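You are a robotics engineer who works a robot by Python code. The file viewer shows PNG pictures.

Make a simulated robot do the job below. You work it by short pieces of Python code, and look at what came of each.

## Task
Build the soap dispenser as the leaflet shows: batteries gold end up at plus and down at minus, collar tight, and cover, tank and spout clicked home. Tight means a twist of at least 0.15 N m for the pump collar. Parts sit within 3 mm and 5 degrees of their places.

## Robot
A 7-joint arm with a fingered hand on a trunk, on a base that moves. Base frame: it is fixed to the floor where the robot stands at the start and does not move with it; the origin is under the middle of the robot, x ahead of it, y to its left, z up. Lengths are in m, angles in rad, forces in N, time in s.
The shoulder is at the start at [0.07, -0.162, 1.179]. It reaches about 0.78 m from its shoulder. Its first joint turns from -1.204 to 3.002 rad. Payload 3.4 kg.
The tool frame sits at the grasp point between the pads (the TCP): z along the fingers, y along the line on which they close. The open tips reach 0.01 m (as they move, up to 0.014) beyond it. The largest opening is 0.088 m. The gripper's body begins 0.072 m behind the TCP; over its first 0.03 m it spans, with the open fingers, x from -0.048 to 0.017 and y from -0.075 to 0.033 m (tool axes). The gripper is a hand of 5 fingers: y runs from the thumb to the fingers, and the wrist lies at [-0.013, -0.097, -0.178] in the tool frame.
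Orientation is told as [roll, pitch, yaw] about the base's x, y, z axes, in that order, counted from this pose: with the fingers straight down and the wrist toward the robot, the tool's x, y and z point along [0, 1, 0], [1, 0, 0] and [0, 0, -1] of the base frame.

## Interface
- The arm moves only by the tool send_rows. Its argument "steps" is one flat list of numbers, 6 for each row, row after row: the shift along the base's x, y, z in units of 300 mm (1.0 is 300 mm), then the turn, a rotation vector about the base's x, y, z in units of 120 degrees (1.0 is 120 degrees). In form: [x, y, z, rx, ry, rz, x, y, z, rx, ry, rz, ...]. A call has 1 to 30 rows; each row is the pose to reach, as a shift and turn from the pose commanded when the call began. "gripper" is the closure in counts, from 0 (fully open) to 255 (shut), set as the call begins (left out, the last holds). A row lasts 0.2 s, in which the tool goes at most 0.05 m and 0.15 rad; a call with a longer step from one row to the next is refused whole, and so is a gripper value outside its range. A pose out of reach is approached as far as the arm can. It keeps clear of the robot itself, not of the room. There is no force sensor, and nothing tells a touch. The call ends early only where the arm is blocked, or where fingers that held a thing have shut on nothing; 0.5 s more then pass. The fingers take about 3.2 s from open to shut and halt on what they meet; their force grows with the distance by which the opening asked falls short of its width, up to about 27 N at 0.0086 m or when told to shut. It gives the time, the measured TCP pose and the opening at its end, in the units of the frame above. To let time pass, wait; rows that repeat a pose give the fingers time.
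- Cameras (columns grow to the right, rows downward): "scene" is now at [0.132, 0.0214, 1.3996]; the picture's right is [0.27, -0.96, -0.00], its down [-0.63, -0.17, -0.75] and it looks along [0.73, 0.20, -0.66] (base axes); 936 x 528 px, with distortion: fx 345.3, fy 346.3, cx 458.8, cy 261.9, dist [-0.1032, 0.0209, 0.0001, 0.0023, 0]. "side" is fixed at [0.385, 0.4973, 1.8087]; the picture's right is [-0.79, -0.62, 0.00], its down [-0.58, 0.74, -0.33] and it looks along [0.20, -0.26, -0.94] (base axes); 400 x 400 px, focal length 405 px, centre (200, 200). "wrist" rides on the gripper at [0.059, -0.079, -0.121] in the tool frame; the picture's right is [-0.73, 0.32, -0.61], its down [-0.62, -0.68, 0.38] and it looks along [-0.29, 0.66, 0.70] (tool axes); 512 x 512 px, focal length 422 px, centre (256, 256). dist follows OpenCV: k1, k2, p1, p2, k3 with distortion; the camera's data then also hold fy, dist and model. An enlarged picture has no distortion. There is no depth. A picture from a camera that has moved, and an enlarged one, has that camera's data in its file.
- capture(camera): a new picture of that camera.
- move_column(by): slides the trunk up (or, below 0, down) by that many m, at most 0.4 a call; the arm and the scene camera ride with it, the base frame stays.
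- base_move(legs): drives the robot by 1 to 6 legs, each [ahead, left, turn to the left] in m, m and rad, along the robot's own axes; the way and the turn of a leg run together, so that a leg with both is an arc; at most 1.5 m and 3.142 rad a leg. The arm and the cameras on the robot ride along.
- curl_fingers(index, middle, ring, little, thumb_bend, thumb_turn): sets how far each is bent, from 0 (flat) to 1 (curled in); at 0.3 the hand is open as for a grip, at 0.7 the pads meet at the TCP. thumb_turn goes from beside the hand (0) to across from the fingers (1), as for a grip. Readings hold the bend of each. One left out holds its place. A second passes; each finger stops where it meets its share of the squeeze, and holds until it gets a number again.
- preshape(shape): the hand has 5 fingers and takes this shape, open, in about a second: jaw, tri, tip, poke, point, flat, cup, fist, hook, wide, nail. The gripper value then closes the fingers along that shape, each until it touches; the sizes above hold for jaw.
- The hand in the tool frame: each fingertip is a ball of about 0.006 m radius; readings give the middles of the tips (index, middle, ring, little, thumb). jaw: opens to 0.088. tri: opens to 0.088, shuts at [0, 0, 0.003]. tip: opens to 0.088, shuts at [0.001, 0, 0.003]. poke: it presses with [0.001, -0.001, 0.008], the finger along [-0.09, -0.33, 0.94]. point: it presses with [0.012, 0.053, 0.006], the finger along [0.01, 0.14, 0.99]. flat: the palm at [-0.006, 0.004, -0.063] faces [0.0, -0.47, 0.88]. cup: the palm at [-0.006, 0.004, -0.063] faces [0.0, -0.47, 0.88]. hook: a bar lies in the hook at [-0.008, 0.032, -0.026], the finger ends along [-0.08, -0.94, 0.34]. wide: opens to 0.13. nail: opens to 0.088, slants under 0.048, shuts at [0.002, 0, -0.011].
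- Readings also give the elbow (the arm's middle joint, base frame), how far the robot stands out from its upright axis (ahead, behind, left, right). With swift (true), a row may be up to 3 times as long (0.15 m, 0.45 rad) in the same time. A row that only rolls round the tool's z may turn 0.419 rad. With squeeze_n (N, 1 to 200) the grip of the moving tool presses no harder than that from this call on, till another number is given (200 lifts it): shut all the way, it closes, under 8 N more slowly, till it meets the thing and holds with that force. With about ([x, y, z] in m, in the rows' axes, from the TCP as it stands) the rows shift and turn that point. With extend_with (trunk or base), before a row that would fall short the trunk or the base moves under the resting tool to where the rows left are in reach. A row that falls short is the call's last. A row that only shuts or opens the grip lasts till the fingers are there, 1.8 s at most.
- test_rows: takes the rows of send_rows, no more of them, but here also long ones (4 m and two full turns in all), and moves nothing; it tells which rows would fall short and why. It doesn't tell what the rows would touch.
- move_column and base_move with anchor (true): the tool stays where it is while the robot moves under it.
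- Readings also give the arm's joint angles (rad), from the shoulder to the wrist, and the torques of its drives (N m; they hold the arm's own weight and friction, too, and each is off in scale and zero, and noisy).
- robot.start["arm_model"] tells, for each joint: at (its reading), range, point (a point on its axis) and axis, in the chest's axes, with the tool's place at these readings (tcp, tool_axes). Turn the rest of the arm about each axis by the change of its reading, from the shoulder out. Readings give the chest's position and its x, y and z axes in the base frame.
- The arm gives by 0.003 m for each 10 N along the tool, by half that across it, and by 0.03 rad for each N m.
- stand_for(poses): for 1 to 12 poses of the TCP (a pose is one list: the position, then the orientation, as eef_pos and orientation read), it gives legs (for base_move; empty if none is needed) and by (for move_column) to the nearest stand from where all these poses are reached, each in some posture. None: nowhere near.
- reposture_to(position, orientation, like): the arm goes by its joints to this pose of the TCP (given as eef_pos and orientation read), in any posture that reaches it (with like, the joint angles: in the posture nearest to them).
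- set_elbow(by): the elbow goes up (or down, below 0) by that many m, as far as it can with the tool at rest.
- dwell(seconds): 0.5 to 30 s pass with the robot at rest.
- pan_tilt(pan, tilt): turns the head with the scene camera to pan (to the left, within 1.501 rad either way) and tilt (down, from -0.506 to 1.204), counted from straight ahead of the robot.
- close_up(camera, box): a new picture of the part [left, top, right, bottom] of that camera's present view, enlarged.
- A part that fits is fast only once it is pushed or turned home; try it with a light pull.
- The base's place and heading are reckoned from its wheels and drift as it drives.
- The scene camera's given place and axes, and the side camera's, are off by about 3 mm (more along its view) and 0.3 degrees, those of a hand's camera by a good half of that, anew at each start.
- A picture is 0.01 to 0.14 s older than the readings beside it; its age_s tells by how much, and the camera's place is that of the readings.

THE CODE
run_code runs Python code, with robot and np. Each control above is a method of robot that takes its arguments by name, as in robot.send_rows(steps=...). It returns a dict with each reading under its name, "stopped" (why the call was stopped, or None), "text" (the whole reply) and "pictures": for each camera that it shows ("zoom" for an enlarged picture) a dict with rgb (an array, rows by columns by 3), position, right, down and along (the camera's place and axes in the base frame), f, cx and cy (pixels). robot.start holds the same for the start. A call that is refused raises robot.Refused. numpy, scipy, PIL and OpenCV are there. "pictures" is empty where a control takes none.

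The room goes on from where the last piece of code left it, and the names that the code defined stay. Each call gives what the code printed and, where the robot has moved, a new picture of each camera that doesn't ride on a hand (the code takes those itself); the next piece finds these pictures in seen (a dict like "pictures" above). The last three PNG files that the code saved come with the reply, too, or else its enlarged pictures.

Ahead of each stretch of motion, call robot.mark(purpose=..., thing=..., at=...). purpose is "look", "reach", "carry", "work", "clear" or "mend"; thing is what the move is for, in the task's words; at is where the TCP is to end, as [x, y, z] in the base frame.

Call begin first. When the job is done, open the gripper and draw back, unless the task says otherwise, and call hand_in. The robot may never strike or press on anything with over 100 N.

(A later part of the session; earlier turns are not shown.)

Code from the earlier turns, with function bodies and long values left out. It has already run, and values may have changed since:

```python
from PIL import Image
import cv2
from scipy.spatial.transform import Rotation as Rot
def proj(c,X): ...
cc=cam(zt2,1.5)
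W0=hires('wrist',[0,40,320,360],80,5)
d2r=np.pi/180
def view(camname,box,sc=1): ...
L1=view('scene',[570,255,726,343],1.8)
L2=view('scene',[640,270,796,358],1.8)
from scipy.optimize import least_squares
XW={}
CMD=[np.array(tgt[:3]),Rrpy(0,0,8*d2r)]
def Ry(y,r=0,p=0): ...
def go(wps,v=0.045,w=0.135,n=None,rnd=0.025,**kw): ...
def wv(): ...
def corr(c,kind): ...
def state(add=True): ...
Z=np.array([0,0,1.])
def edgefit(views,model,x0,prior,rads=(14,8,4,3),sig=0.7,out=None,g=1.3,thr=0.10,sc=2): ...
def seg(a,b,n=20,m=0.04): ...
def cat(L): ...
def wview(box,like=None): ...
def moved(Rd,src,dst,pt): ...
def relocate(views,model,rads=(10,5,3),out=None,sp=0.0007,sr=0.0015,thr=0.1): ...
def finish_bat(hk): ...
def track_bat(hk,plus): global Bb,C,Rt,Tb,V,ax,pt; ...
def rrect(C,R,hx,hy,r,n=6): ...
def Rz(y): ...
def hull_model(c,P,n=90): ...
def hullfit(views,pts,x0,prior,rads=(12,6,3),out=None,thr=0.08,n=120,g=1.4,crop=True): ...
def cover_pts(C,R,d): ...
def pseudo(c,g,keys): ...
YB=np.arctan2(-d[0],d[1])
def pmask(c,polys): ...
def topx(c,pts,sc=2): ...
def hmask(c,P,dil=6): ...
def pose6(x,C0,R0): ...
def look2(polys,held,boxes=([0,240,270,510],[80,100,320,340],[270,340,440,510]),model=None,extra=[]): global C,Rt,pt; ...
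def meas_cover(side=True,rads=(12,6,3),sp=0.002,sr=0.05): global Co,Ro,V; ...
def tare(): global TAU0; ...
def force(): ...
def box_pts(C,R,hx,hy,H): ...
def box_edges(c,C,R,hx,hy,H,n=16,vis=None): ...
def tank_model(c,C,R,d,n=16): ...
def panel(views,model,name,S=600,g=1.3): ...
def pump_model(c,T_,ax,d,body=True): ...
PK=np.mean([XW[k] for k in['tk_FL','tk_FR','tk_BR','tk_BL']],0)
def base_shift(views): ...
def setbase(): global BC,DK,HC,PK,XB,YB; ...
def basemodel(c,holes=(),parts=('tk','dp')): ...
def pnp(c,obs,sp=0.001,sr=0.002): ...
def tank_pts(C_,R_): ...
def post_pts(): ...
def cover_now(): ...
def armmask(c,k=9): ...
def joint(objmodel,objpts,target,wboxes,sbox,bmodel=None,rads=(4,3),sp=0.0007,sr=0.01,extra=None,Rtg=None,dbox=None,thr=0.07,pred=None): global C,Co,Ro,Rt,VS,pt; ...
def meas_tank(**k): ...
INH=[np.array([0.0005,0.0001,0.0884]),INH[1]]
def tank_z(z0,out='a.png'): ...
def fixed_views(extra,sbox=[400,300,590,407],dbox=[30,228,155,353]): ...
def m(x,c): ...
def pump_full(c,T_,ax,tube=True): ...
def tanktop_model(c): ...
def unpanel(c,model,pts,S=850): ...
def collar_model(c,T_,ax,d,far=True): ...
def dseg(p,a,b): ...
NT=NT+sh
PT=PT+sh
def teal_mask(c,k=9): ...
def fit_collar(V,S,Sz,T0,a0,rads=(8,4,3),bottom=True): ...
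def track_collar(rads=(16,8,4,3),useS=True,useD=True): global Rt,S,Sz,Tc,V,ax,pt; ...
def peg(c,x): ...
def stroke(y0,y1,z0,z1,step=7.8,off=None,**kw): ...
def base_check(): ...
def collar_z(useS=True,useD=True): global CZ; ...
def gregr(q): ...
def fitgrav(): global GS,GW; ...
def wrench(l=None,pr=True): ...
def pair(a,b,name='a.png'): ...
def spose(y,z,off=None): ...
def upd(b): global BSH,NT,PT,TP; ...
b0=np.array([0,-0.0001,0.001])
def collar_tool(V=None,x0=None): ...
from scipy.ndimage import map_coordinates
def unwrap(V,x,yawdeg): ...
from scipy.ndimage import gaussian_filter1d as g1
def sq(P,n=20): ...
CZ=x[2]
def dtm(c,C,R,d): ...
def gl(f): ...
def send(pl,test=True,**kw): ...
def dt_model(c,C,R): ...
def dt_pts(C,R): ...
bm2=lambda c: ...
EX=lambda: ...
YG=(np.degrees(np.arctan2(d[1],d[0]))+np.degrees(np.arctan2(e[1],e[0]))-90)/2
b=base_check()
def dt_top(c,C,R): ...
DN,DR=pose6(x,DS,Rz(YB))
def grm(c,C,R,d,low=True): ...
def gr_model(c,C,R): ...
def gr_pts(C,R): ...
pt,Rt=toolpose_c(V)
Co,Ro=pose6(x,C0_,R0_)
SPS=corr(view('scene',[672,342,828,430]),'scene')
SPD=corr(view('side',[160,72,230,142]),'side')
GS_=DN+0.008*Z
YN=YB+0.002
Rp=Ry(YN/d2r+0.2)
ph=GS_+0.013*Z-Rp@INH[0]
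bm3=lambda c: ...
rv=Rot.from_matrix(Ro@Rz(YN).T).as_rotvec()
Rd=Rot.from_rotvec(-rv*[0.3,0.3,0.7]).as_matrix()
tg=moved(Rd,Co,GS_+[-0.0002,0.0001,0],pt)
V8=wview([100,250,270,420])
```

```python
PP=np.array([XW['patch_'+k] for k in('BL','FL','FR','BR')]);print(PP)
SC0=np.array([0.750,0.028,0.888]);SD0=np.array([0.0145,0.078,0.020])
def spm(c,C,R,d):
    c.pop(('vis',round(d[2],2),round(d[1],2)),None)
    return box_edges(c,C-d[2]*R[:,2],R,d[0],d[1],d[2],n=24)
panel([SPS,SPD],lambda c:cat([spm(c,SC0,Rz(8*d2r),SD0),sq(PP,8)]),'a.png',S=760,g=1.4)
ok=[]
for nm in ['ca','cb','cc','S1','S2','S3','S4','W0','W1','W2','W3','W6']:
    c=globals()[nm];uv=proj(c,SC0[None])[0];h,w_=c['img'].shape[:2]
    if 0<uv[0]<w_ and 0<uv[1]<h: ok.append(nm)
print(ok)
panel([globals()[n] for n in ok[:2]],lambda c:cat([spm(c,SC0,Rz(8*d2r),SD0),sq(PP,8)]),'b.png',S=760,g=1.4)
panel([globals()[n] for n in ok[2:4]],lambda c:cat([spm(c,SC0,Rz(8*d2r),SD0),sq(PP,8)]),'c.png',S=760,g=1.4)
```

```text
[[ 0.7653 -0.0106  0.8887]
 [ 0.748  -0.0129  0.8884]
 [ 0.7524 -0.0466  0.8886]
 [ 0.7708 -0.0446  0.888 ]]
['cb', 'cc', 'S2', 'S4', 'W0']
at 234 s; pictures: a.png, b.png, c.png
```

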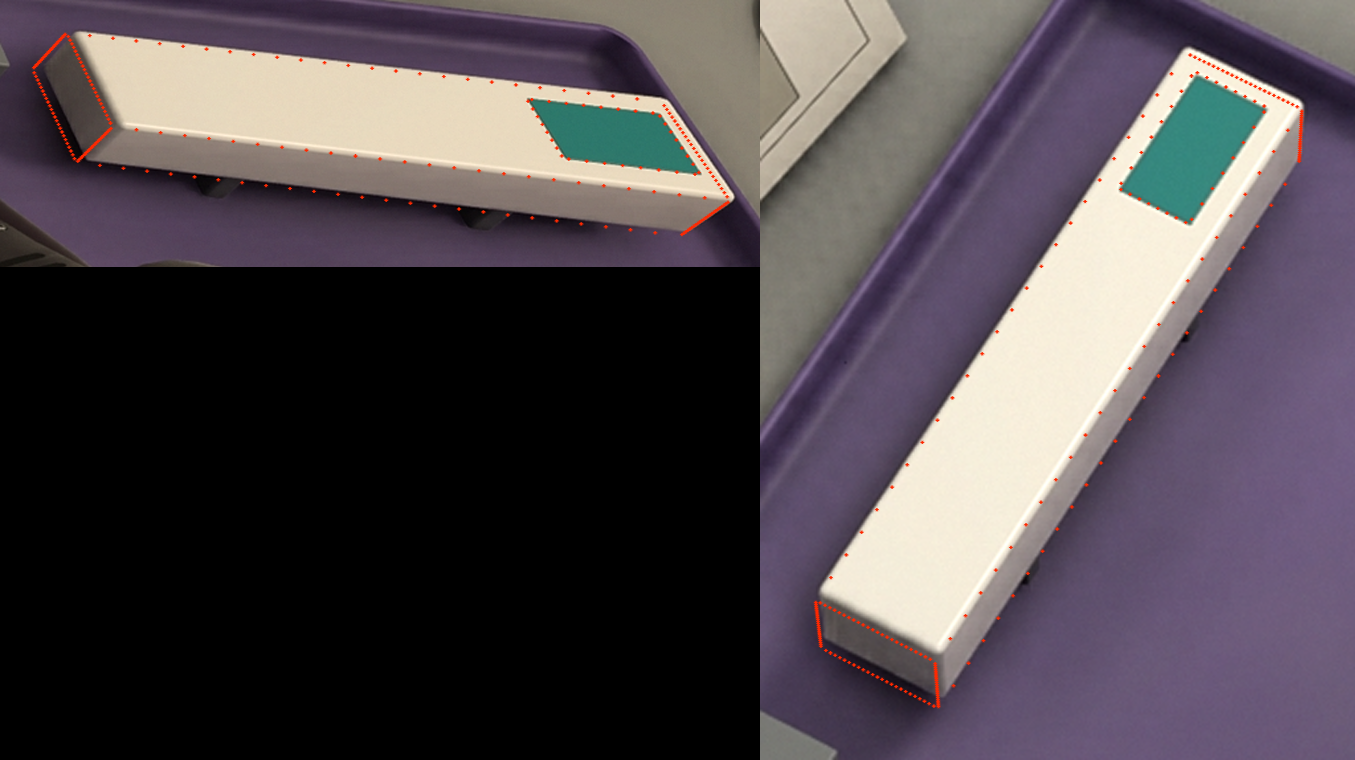

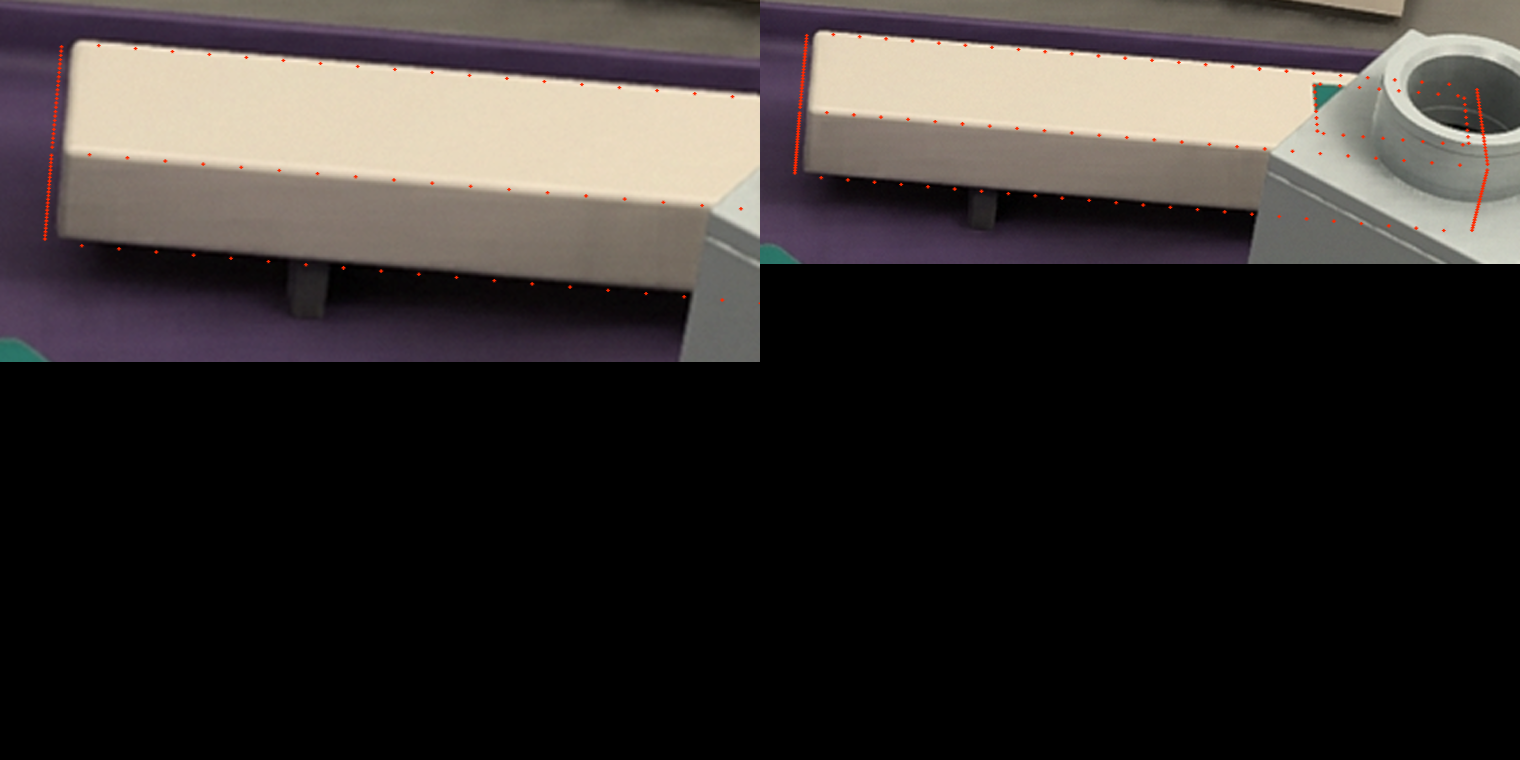

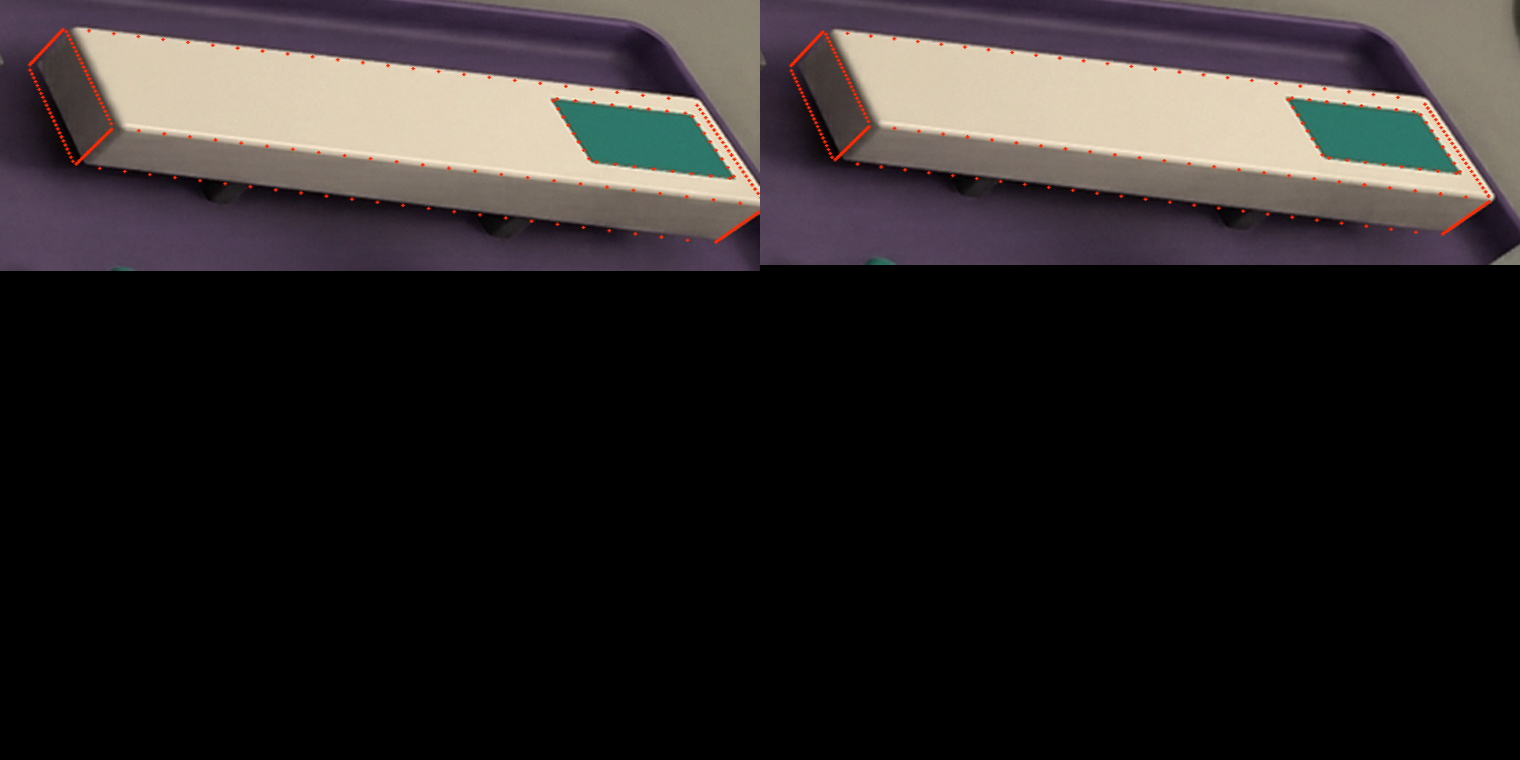

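```python
print(L1['img'].shape,L2['img'].shape)
Image.fromarray(np.clip(L1['img']*1.3,0,255).astype(np.uint8)).save('a.png')
panel([W0],lambda c:cat([spm(c,SC0,Rz(8*d2r),SD0),sq(PP,8)]),'b.png',S=1000,g=1.4)
```

```text
(947, 1685, 3) (947, 1685, 3)
at 234 s; pictures: a.png, b.png
```

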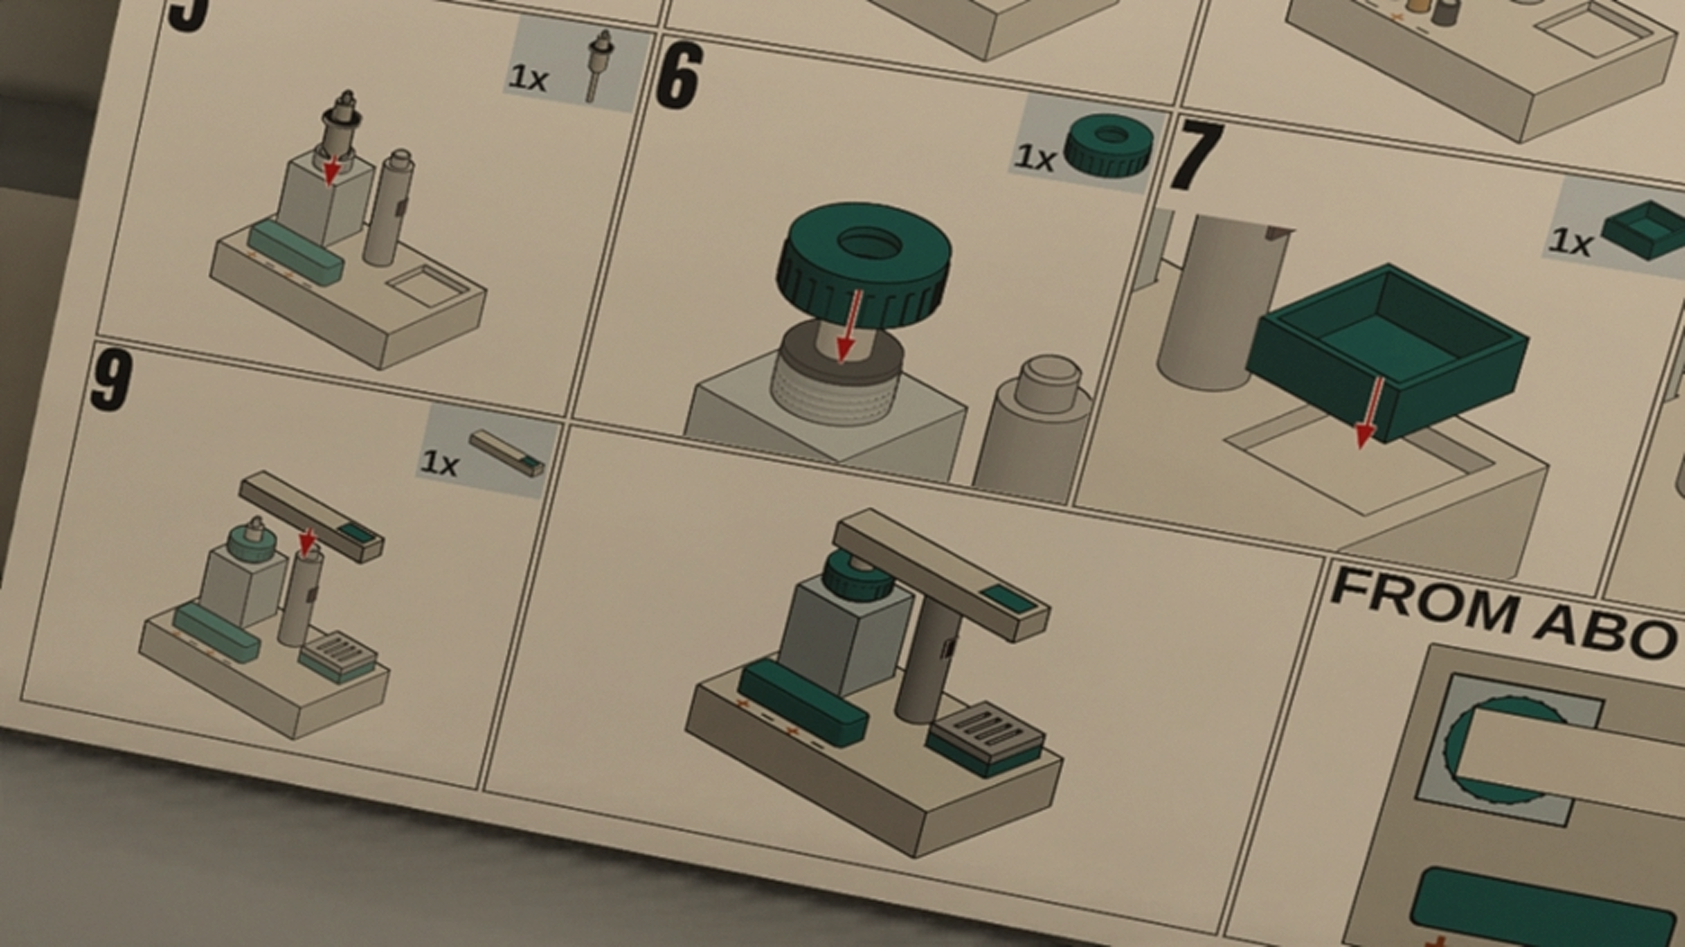

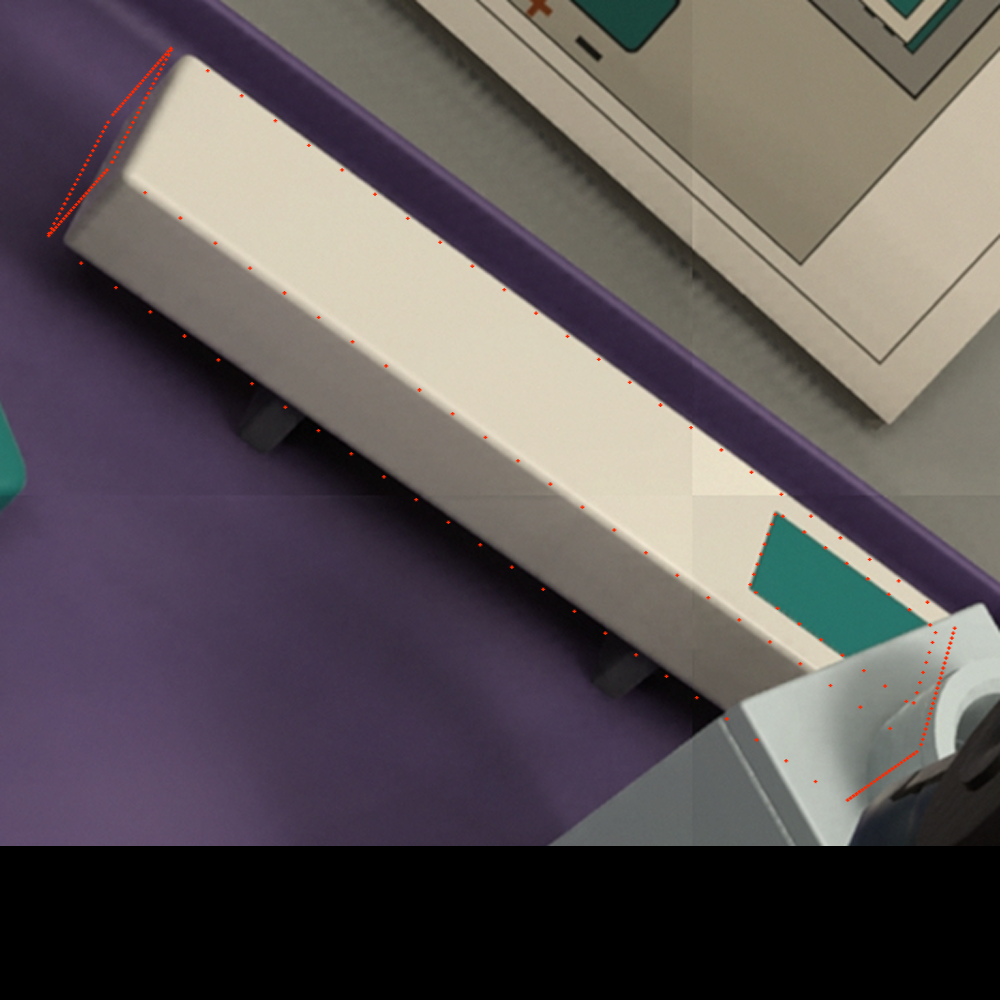

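```python
_dirs=np.array([[np.cos(a)*np.cos(b),np.sin(a)*np.cos(b),np.sin(b)] for a in np.linspace(0,np.pi/2,5) for b in np.linspace(0,np.pi/2*0.999,5)])
def rbox(C,R,d,r=0.002):
    h=np.array([d[0],d[1],d[2]/2]);P=np.vstack([((h-r)+r*_dirs)*[sx,sy,sz] for sx in(1,-1) for sy in(1,-1) for sz in(1,-1)])
    return C+(P-[0,0,d[2]/2])@R.T
vs=[SPS,SPD,cc,W0]
for v in vs: v['mask']=np.zeros(v['img'].shape[:2],bool)
for v in(cc,W0): v['mask']=hmask(v,box_pts(SC0+Rz(8*d2r)@[0,-0.062,-0.025],Rz(8*d2r),0.02,0.038,0.03),4)
f=lambda x:rbox(SC0+x[:3],Rz(8*d2r+x[3]),SD0+x[4:7],0.002+x[7])
xs=hullfit(vs,f,[0.0005,-0.0015,0,0,0,-0.0005,0,0],lambda x:np.r_[x[:2]/0.005,(x[2]-0.0000)/0.0005,x[3]/0.03,x[4:7]/0.003,x[7]/0.0007],rads=(10,6,3,3),out='a.png',n=260,thr=0.06)
SC=SC0+xs[:3];SY=8*d2r+xs[3];SDm=SD0+xs[4:7];SR=0.002+xs[7];print(SC,SY/d2r,SDm*1e3,SR*1e3)
print('patch in spout',np.round((PP-SC)@Rz(SY)*1e3,1))
Image.fromarray(np.clip(cv2.resize(L1['img'][490:870,670:1080],None,fx=3.5,fy=3.5,interpolation=cv2.INTER_CUBIC)*1.4,0,255).astype(np.uint8)).save('b.png')
Image.fromarray(np.clip(L2['img']*1.3,0,255).astype(np.uint8)).save('c.png')
```

```text
edges 829 med px 0.31 inl 0.98 x*1e3 [ 0.8  -1.87  1.08  1.96  0.54  0.14  0.85 -0.07] sd [0.07 0.07 0.13 0.6  0.08 0.09 0.24 0.29]
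edges 829 med px 0.36 inl 0.99 x*1e3 [ 0.8  -1.86  1.03  1.93  0.53  0.14  0.74 -0.2 ] sd [0.07 0.07 0.13 0.63 0.08 0.09 0.25 0.29]
edges 831 med px 0.33 inl 0.99 x*1e3 [ 0.79 -1.86  1.01  1.89  0.51  0.13  0.68 -0.26] sd [0.07 0.07 0.13 0.66 0.08 0.09 0.25 0.3 ]
edges 832 med px 0.34 inl 0.99 x*1e3 [ 0.79 -1.86  1.01  1.89  0.52  0.13  0.68 -0.25] sd [0.07 0.07 0.13 0.66 0.08 0.09 0.26 0.3 ]
[0.7508 0.0261 0.889 ] 8.10839158700857 [15.0221 78.1294 20.6809] 1.748870511286522
patch in spout [[  9.2 -38.4  -0.3]
 [ -8.3 -38.3  -0.6]
 [ -8.6 -72.2  -0.4]
 [  9.8 -72.9  -1. ]]
at 234 s; pictures: b.png, c.png
```

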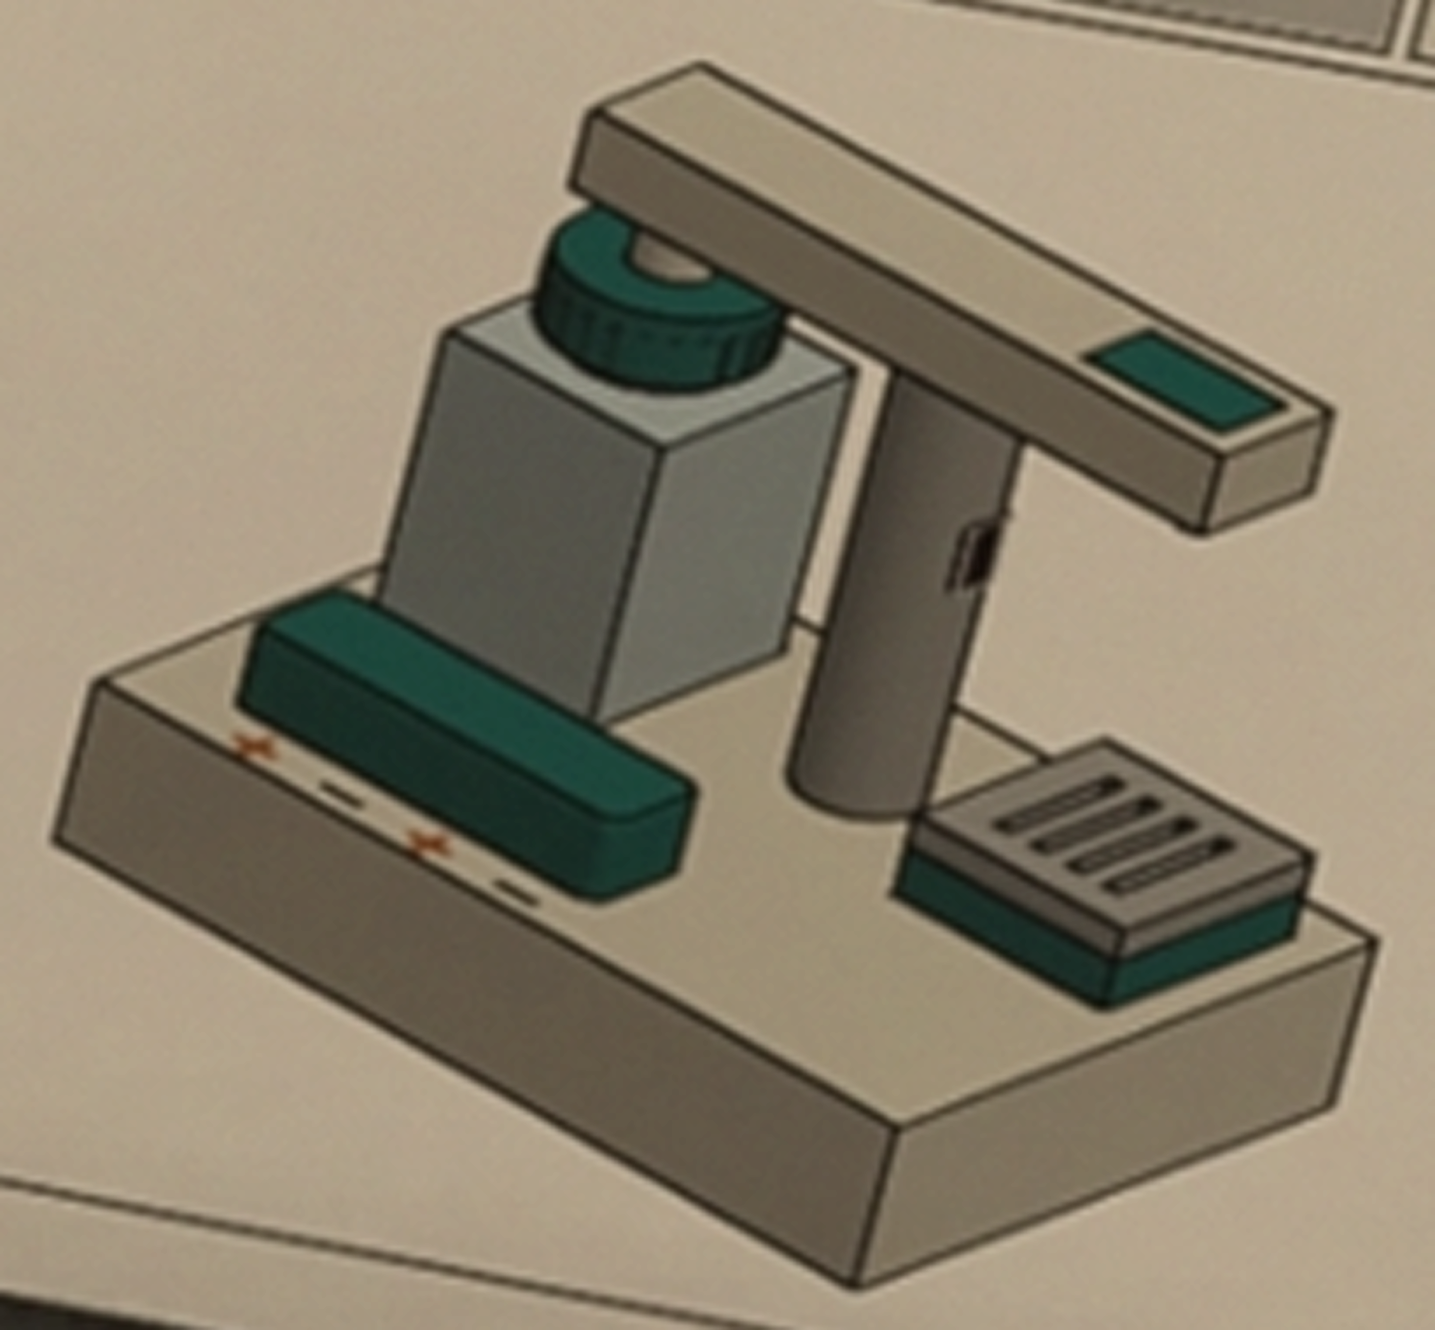

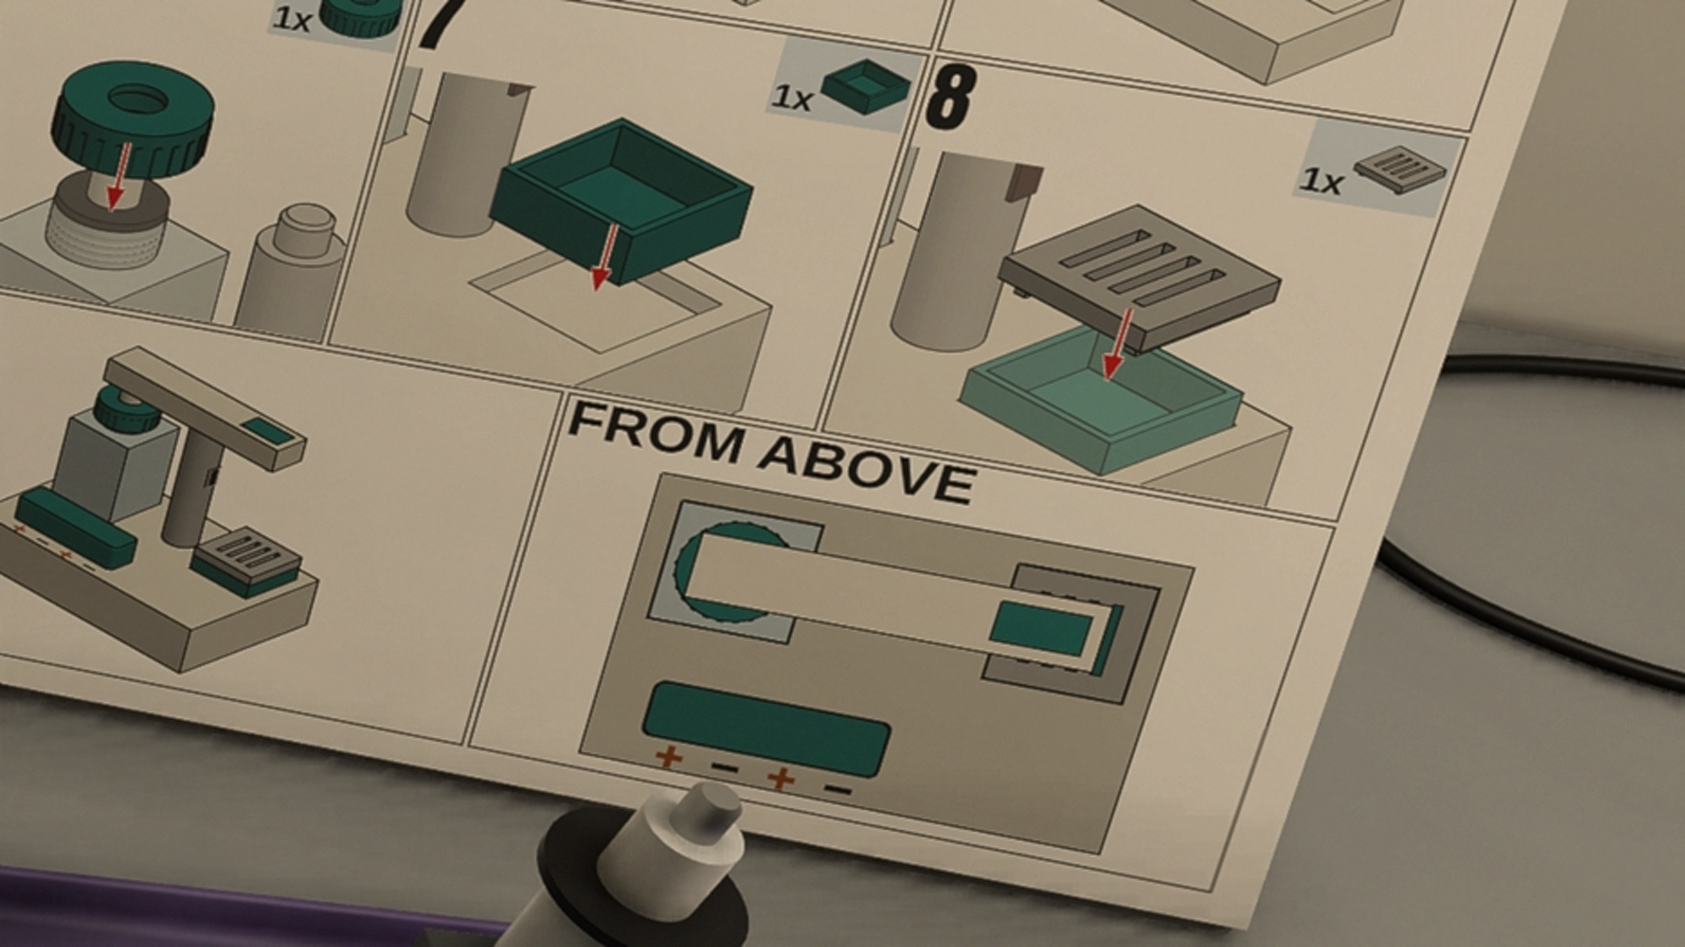

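```python
def fitline(g,a,b,lo=0.1,hi=0.9,r=4):
    a=np.array(a,float);b=np.array(b,float);t=(b-a)/np.linalg.norm(b-a);n=np.array([-t[1],t[0]]);s=np.arange(-r,r+.01,0.1);P=[]
    for u in np.linspace(lo,hi,40):
        q=a+u*(b-a)+s[:,None]*n;v=map_coordinates(g,[q[:,1],q[:,0]],order=3,prefilter=False);P.append(q[np.argmin(v)])
    P=np.array(P);vx,vy,x0,y0=cv2.fitLine(P.astype(np.float32),cv2.DIST_HUBER,0,0.001,0.001).ravel();return np.cross([x0,y0,1],[x0+vx,y0+vy,1]).astype(float)
g=L2['img'].astype(float).mean(2);cs=[(661,472),(1195,568),(1100,854),(579,752)]
ls=[fitline(g,cs[i],cs[(i+1)%4],*( (0.05,0.5) if i==2 else (0.1,0.9))) for i in range(4)]
cn=np.array([(lambda p:p[:2]/p[2])(np.cross(ls[i-1],ls[i])) for i in range(4)]);print(cn)
loc=lambda P:(np.array(P)-XB['post'])@Rz(YB)
Bw=np.array([loc(XB['base_'+k]) for k in('BL','BR','FR','FL')])*1e3;print(Bw,loc(PK)*1e3,loc(PT)*1e3,loc(DK)*1e3)
k=7;dst=np.c_[(-Bw[:,1]+110)*k,(-Bw[:,0]+45)*k]
Hh=cv2.getPerspectiveTransform(cn.astype(np.float32),dst.astype(np.float32))
im=cv2.warpPerspective(L2['img'],Hh,(215*k,145*k),flags=cv2.INTER_CUBIC)
Image.fromarray(np.clip(im*1.4,0,255).astype(np.uint8)).save('a.png')
from scipy.signal import find_peaks
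gi=im.astype(float).mean(2)
for nm,(a,b_) in dict(mid=(-6,6),back=(19,24),front=(-24,-19),edge=(11,13)).items():
    pr_=gi[int((45-b_)*k):int((45-a)*k)].mean(0);d2=g1(pr_,2.5,order=2);pk,_=find_peaks(d2,height=d2.max()*0.2);print(nm,np.round(110-pk/k,1))
for nm,(a,b_) in dict(mid=(-20,30),tank=(45,47),grid=(-37,-34)).items():
    pr_=gi[:,int((110-b_)*k):int((110-a)*k)].mean(1);d2=g1(pr_,2.5,order=2);pk,_=find_peaks(d2,height=d2.max()*0.2);print('x',nm,np.round(45-pk/k,1))
```

```text
[[ 661.3847  472.4872]
 [1193.6452  567.9027]
 [1098.5861  853.6314]
 [ 579.0387  751.8803]]
[[  37.6     107.8141 -119.5881]
 [  37.57    -94.1261 -119.5995]
 [ -94.2321  -94.1645 -119.6172]
 [ -94.2621  107.856  -119.5862]] [  -0.4241   69.8705 -119.5919] [-0.3863 69.9998 -3.2294] [  -0.3235  -58.1182 -119.6182]
mid [107.9  97.3  92.   86.1 -30.4 -64.1 -70.6 -73.7 -84.6 -94.1]
back [107.9  97.3  42.6 -32.  -84.6 -94.1]
front [107.9  97.3  42.6 -32.  -84.6 -94.1]
edge [107.9  97.3  86.1 -70.6 -73.7 -84.6 -94.1]
x mid [ 37.7  14.9 -15.3 -54.9 -80.  -94.4]
x tank [ 37.7  27.1  14.9 -15.4 -27.7 -54.7 -80.1 -94.4]
x grid [ 37.7  26.1  14.9   8.4  -9.1 -15.4 -26.6 -94.4]
at 234 s; pictures: a.png
```

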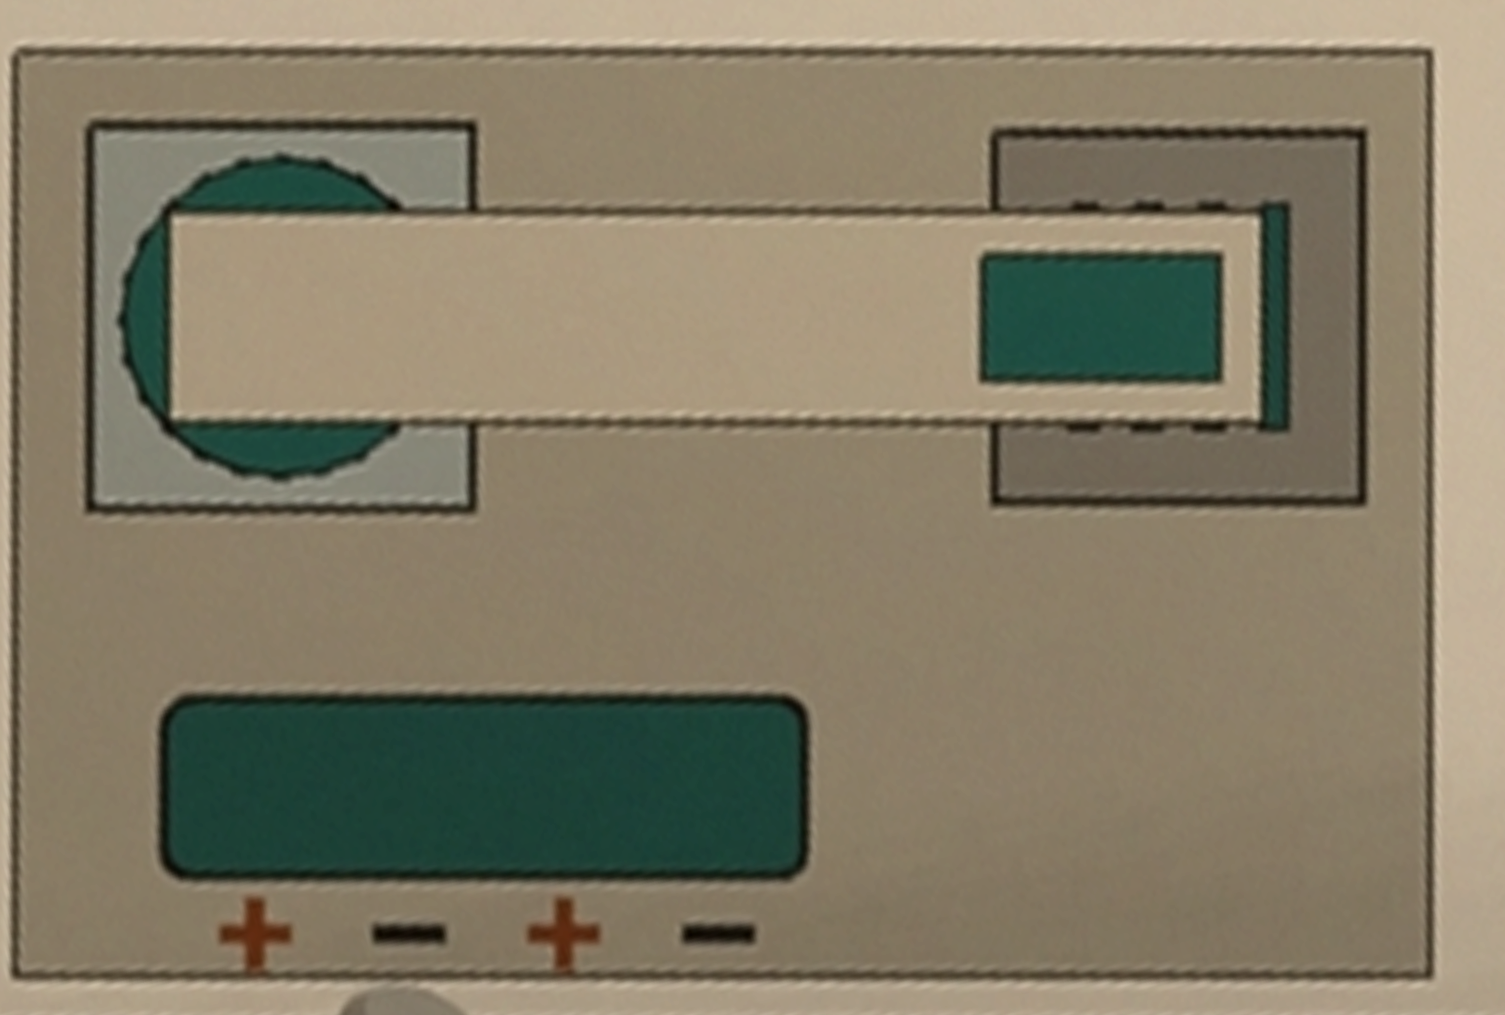

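```python
p_=CMD[0]+[0,0.0004,-0.0019];R_=CMD[1]
send([(p_+0.0008*Z,R_),(p_,R_)],test=False)
state();w=wrench()
robot.mark(purpose='clear',thing='grid',at=[float(DK[0]),float(DK[1]),0.96])
p_=p_+0.001*Z
send([(p_,R_)]*4,gripper=70,test=False)
SC[2]=0.8885
SGp=SC+Rz(SY)@[0,0.001,-0.005]
robot.mark(purpose='reach',thing='spout',at=[float(v) for v in SGp])
Rg=Ry(SY/d2r)
go([(CMD[0]+0.06*Z,Ry(0.5)),(SC+0.08*Z,Rg),(SGp+0.03*Z,Rg)],rnd=0.03)
state();wrench()
SDm=np.array([0.015,0.078,0.020])
def patch(C,R): return sq(box_pts(C+R@[0,-0.055,0.0002],R,0.009,0.017,0)[4:],10)
V=wview([0,60,452,512]);
panel([V],lambda c:cat([spm(c,SC,Rz(SY),SDm),patch(SC,Rz(SY))]),'a.png',S=800,g=1.5)
S10=corr(view('scene',[446,325,602,413]),'scene');D10=corr(view('side',[70,222,137,289]),'side')
b=base_check()
x=edgefit([S10,D10],lambda x,c:gr_model(c,*pose6(x,DK+0.019*Z,Rz(YB))),np.zeros(6),lambda x:np.r_[x[:3]/[0.001,0.001,0.002],x[3:]/0.02],rads=(5,3),thr=0.06)
GN,GRn=pose6(x,DK+0.019*Z,Rz(YB))
panel([S10,D10],lambda c:cat([gr_model(c,GN,GRn),sq([XB['dp'+s] for s in('_FL','_FR','_BR','_BL')],3)]),'b.png',S=700,g=1.5)
```

```text
t 234.4 pos [0.6733, 0.4707, 0.91] rpy(deg) [-0.29 -0.23 -0.46] w 0.0455 stop None
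   q [1.379, 0.344, -1.927, 1.712, 0.616, -1.21, 1.724] tau [8.84, 0.29, 3.67, 0.43, 0.12, -0.05, -0.01] chest [0.1583, 0.4648, 1.2588]
{"joints allow a turn about the tool's z of": [1.571, -1.047]}
tool [0.6728 0.4706 0.9093] err mm [-0.12  0.48  2.15] rot err mrad [ 3.4 -0.  -2.5]
tips [[0.0068, 0.0285, 0.0026], [-0.0082, 0.0285, 0.0027], [-0.0215, -0.0037, -0.0551], [-0.0313, -0.005, -0.059], [-0.0007, -0.0308, 0.0037]] [0.5, 0.5, 1.0, 1.0, 0.49, 1.0]
t 234.4 F [-0.8 -0.2 -4.2] Mz 0.001 +- 0.065
t 235.6 pos [0.6734, 0.4705, 0.9091] rpy(deg) [-0.4  -0.06 -0.46] w 0.0642 stop None
   q [1.377, 0.344, -1.929, 1.71, 0.618, -1.21, 1.723] tau [11.72, 0.39, 4.82, 0.32, -0.41, -0.05, 0.02] chest [0.157, 0.4636, 1.2589]
{"joints allow a turn about the tool's z of": [1.571, -1.047]}
t 239.1 pos [0.751, 0.0273, 0.9142] rpy(deg) [0.   0.17 7.85] w 0.0642 stop None
   q [1.265, 0.935, -1.714, 0.771, 2.073, -0.578, -0.55] tau [10.13, 4.05, 3.31, -0.79, 0.1, 0.42, 0.08] chest [0.1576, 0.4623, 1.2581]
{"joints allow a turn about the tool's z of": [0.0, -0.175]}
tool [0.752  0.0258 0.915 ] err mm [ 1.39 -1.35  1.53] rot err mrad [-1.1  2.6 -6.1]
tips [[0.0072, 0.0378, 0.0035], [-0.0075, 0.0384, 0.0026], [-0.0211, -0.0068, -0.0462], [-0.0303, -0.0076, -0.0525], [0.0003, -0.0388, 0.0032]] [0.41, 0.41, 0.95, 0.96, 0.41, 0.99]
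t 239.1 F [-0.4 -0.1 -0.5] Mz -0.071 +- 0.080
base moved (mm, mm, mrad): edges 380 med px 0.25 inl 0.94 x*1e3 [ 0.18 -0.1  -0.34] sd [0.06 0.05 0.9 ]
edges 349 med px 0.36 inl 0.89 x*1e3 [-0.17 -0.63  2.1   7.    5.06 13.71] sd [0.17 0.04 0.35 9.77 6.3  2.86]
at 239 s; pictures: scene, side, a.png, b.png
```

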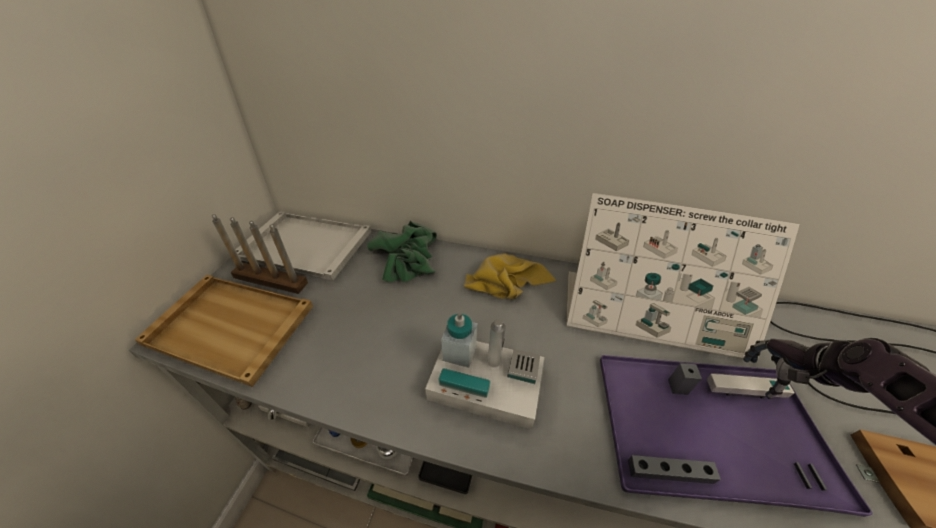

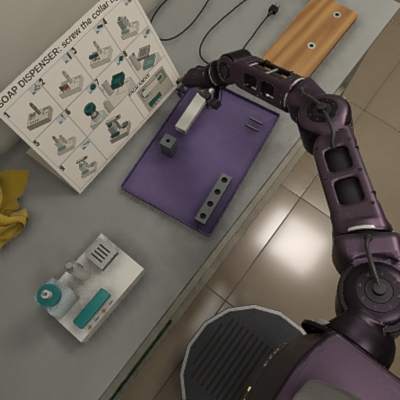

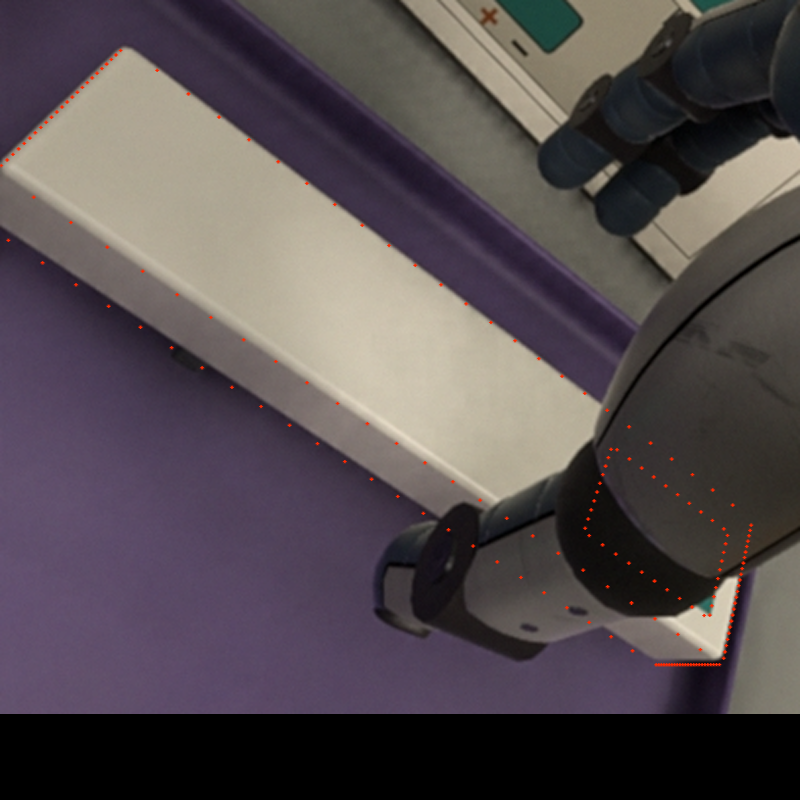

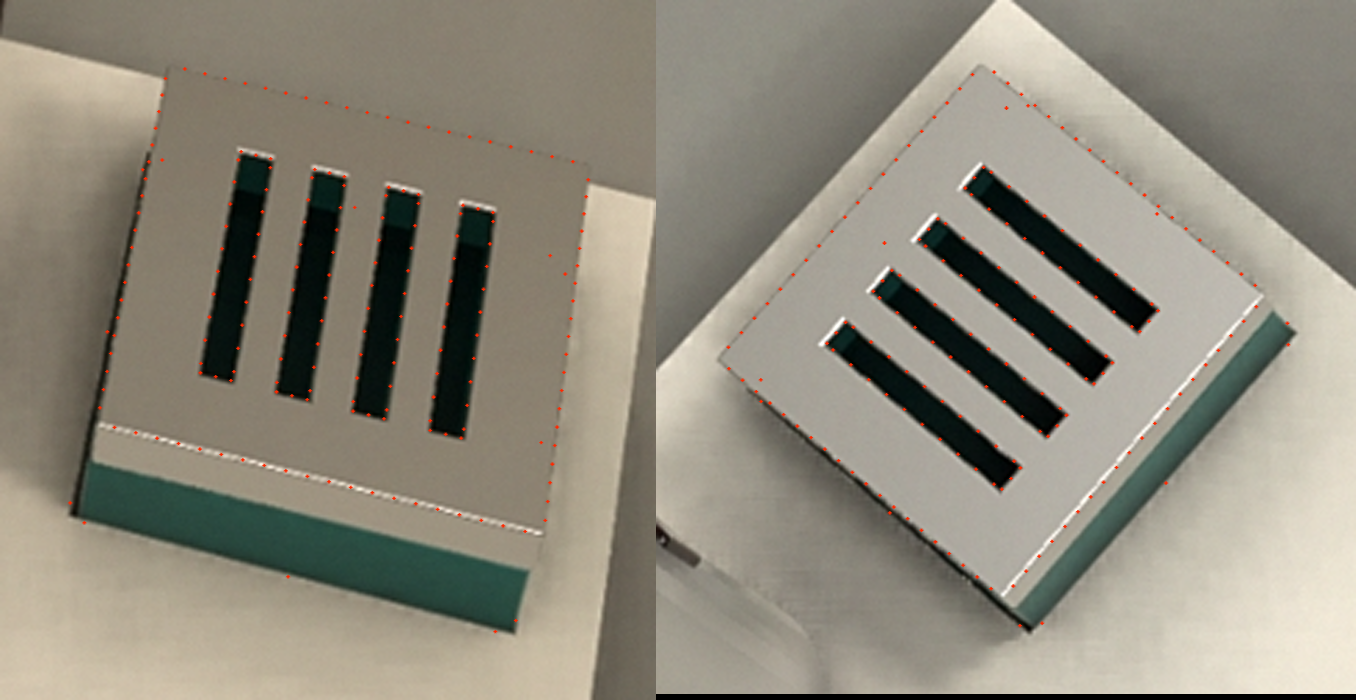

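```python
def dlt(X,uv):
    X=np.array(X,float);uv=np.array(uv,float);A=[]
    for P,(u,v) in zip(X,uv/1000):
        h=np.r_[P*10,1];A+=[np.r_[h,0*h,-u*h],np.r_[0*h,h,-v*h]]
    M=np.linalg.svd(np.array(A))[2][-1].reshape(3,4)
    return lambda P:(lambda q:q[:,:2]/q[:,2:]*1000)(np.c_[np.atleast_2d(P)*10,np.ones(len(np.atleast_2d(P)))]@M.T)
Hb=0.040
X_=[(-0.094,0.108,0),(-0.094,-0.094,0),(0.038,-0.094,0),(-0.094,0.108,-Hb),(-0.094,-0.094,-Hb),(0.038,-0.094,-Hb),(-0.027,0.097,0.0707),(-0.027,0.043,0.0707),(0.027,0.043,0.0707),(-0.027,0.043,0),(0.027,0.043,0)]
uv_=[(100,680),(897,1132),(1378,940),(55,838),(858,1288),(1332,1105),(447,330),(662,450),(857,370),(596,725),(785,653)]
print([ (k,XW[k]) for k in XW if k.startswith('base')])
def res(p):
    Hb,zs,zg,zd,zc=p;X=np.array(X_);X[3:6,2]=-Hb
    X=np.vstack([X,[(-0.015,0.086,zs),(0.015,0.086,zs),(0.015,-0.07,zs),(-0.015,-0.07,zs),(-0.015,0.086,zs-0.02),(-0.015,-0.07,zs-0.02),(-0.026,-0.032,zg),(0.026,-0.032,zg),(0.026,-0.084,zg),(-0.026,-0.084,zg),(-0.026,-0.084,zd),(-0.026,-0.084,0),(0,0.07,zc)]])
    uv=np.array(uv_+[(596,110),(702,62),(1335,410),(1220,457),(570,187),(1200,537),(916,814),(1107,738),(1314,857),(1123,929),(1116,962),(1106,1010),(668,257)])
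    return (dlt(X,uv)(X)-uv).ravel()
s=least_squares(res,[0.04,0.129,0.019,0.011,0.094],x_scale=1e-3);print(s.x*1e3,np.abs(s.fun).max(),'collar top now',(NT[2]+CZ-0.8914)*1e3)
S11=corr(view('scene',[400,325,590,432]),'scene');D11=corr(view('side',[45,222,160,337]),'side')
for v in(S11,D11):
    v['mask']=np.zeros(v['img'].shape[:2],bool)
    for P in EX()+[gr_pts(GN,GRn),dt_pts(DN,DR)]: v['mask']|=hmask(v,P,4)
    relocate([v],lambda c:basemodel(c,(),()),rads=(4,3),sp=0.0005,sr=0.0005,thr=0.06)
for v,u in((S10,S11),(D10,D11)):
    pass
for v in(S11,D11): v['mask']=np.zeros(v['img'].shape[:2],bool)
def gm(c,C,R):
    P=gr_pts(C,R);return cat([seg(P[4],P[5],24),seg(P[6],P[7],24),seg(P[7],P[4],24),seg(P[1],P[2],24)])
x=edgefit([S11,D11],lambda x,c:gm(c,*pose6(x,DK+0.019*Z,Rz(YB))),[0,-0.0006,0.001,0,0,0.013],lambda x:np.r_[x[:3]/[0.001,0.001,0.003],x[3:5]/0.005,x[5]/0.02],rads=(3,2.5),thr=0.04)
```

```text
[('base_FL', array([0.5749, 0.6321, 0.8915])), ('base_FR', array([0.5763, 0.4301, 0.8914])), ('base_BR', array([0.7081, 0.4311, 0.8914])), ('base_BL', array([0.7067, 0.633 , 0.8915])), ('base_FRbot', array([0.5768, 0.4301, 0.8498])), ('base_FLbot', array([0.5747, 0.6322, 0.8496]))]
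[ 41.228  128.4335  20.5063  12.4036  93.7118] 6.966074415960065 collar top now 93.56242937954995
edges 145 med px 0.06 inl 1.0 x*1e3 [ 0.19  0.1  -0.47  0.03  0.14  0.01] sd [0.28 0.29 0.31 0.43 0.41 0.44]
edges 145 med px 0.15 inl 1.0 x*1e3 [ 0.04 -0.04 -0.46 -0.06  0.14 -0.04] sd [0.35 0.35 0.43 0.37 0.37 0.47]
edges 185 med px 0.24 inl 0.94 x*1e3 [ 0.27 -0.61  1.14 -0.08 -4.14 13.81] sd [0.29 0.07 0.5  4.67 4.3  4.  ]
at 239 s; pictures: 782_zoom.png, 783_zoom.png
```

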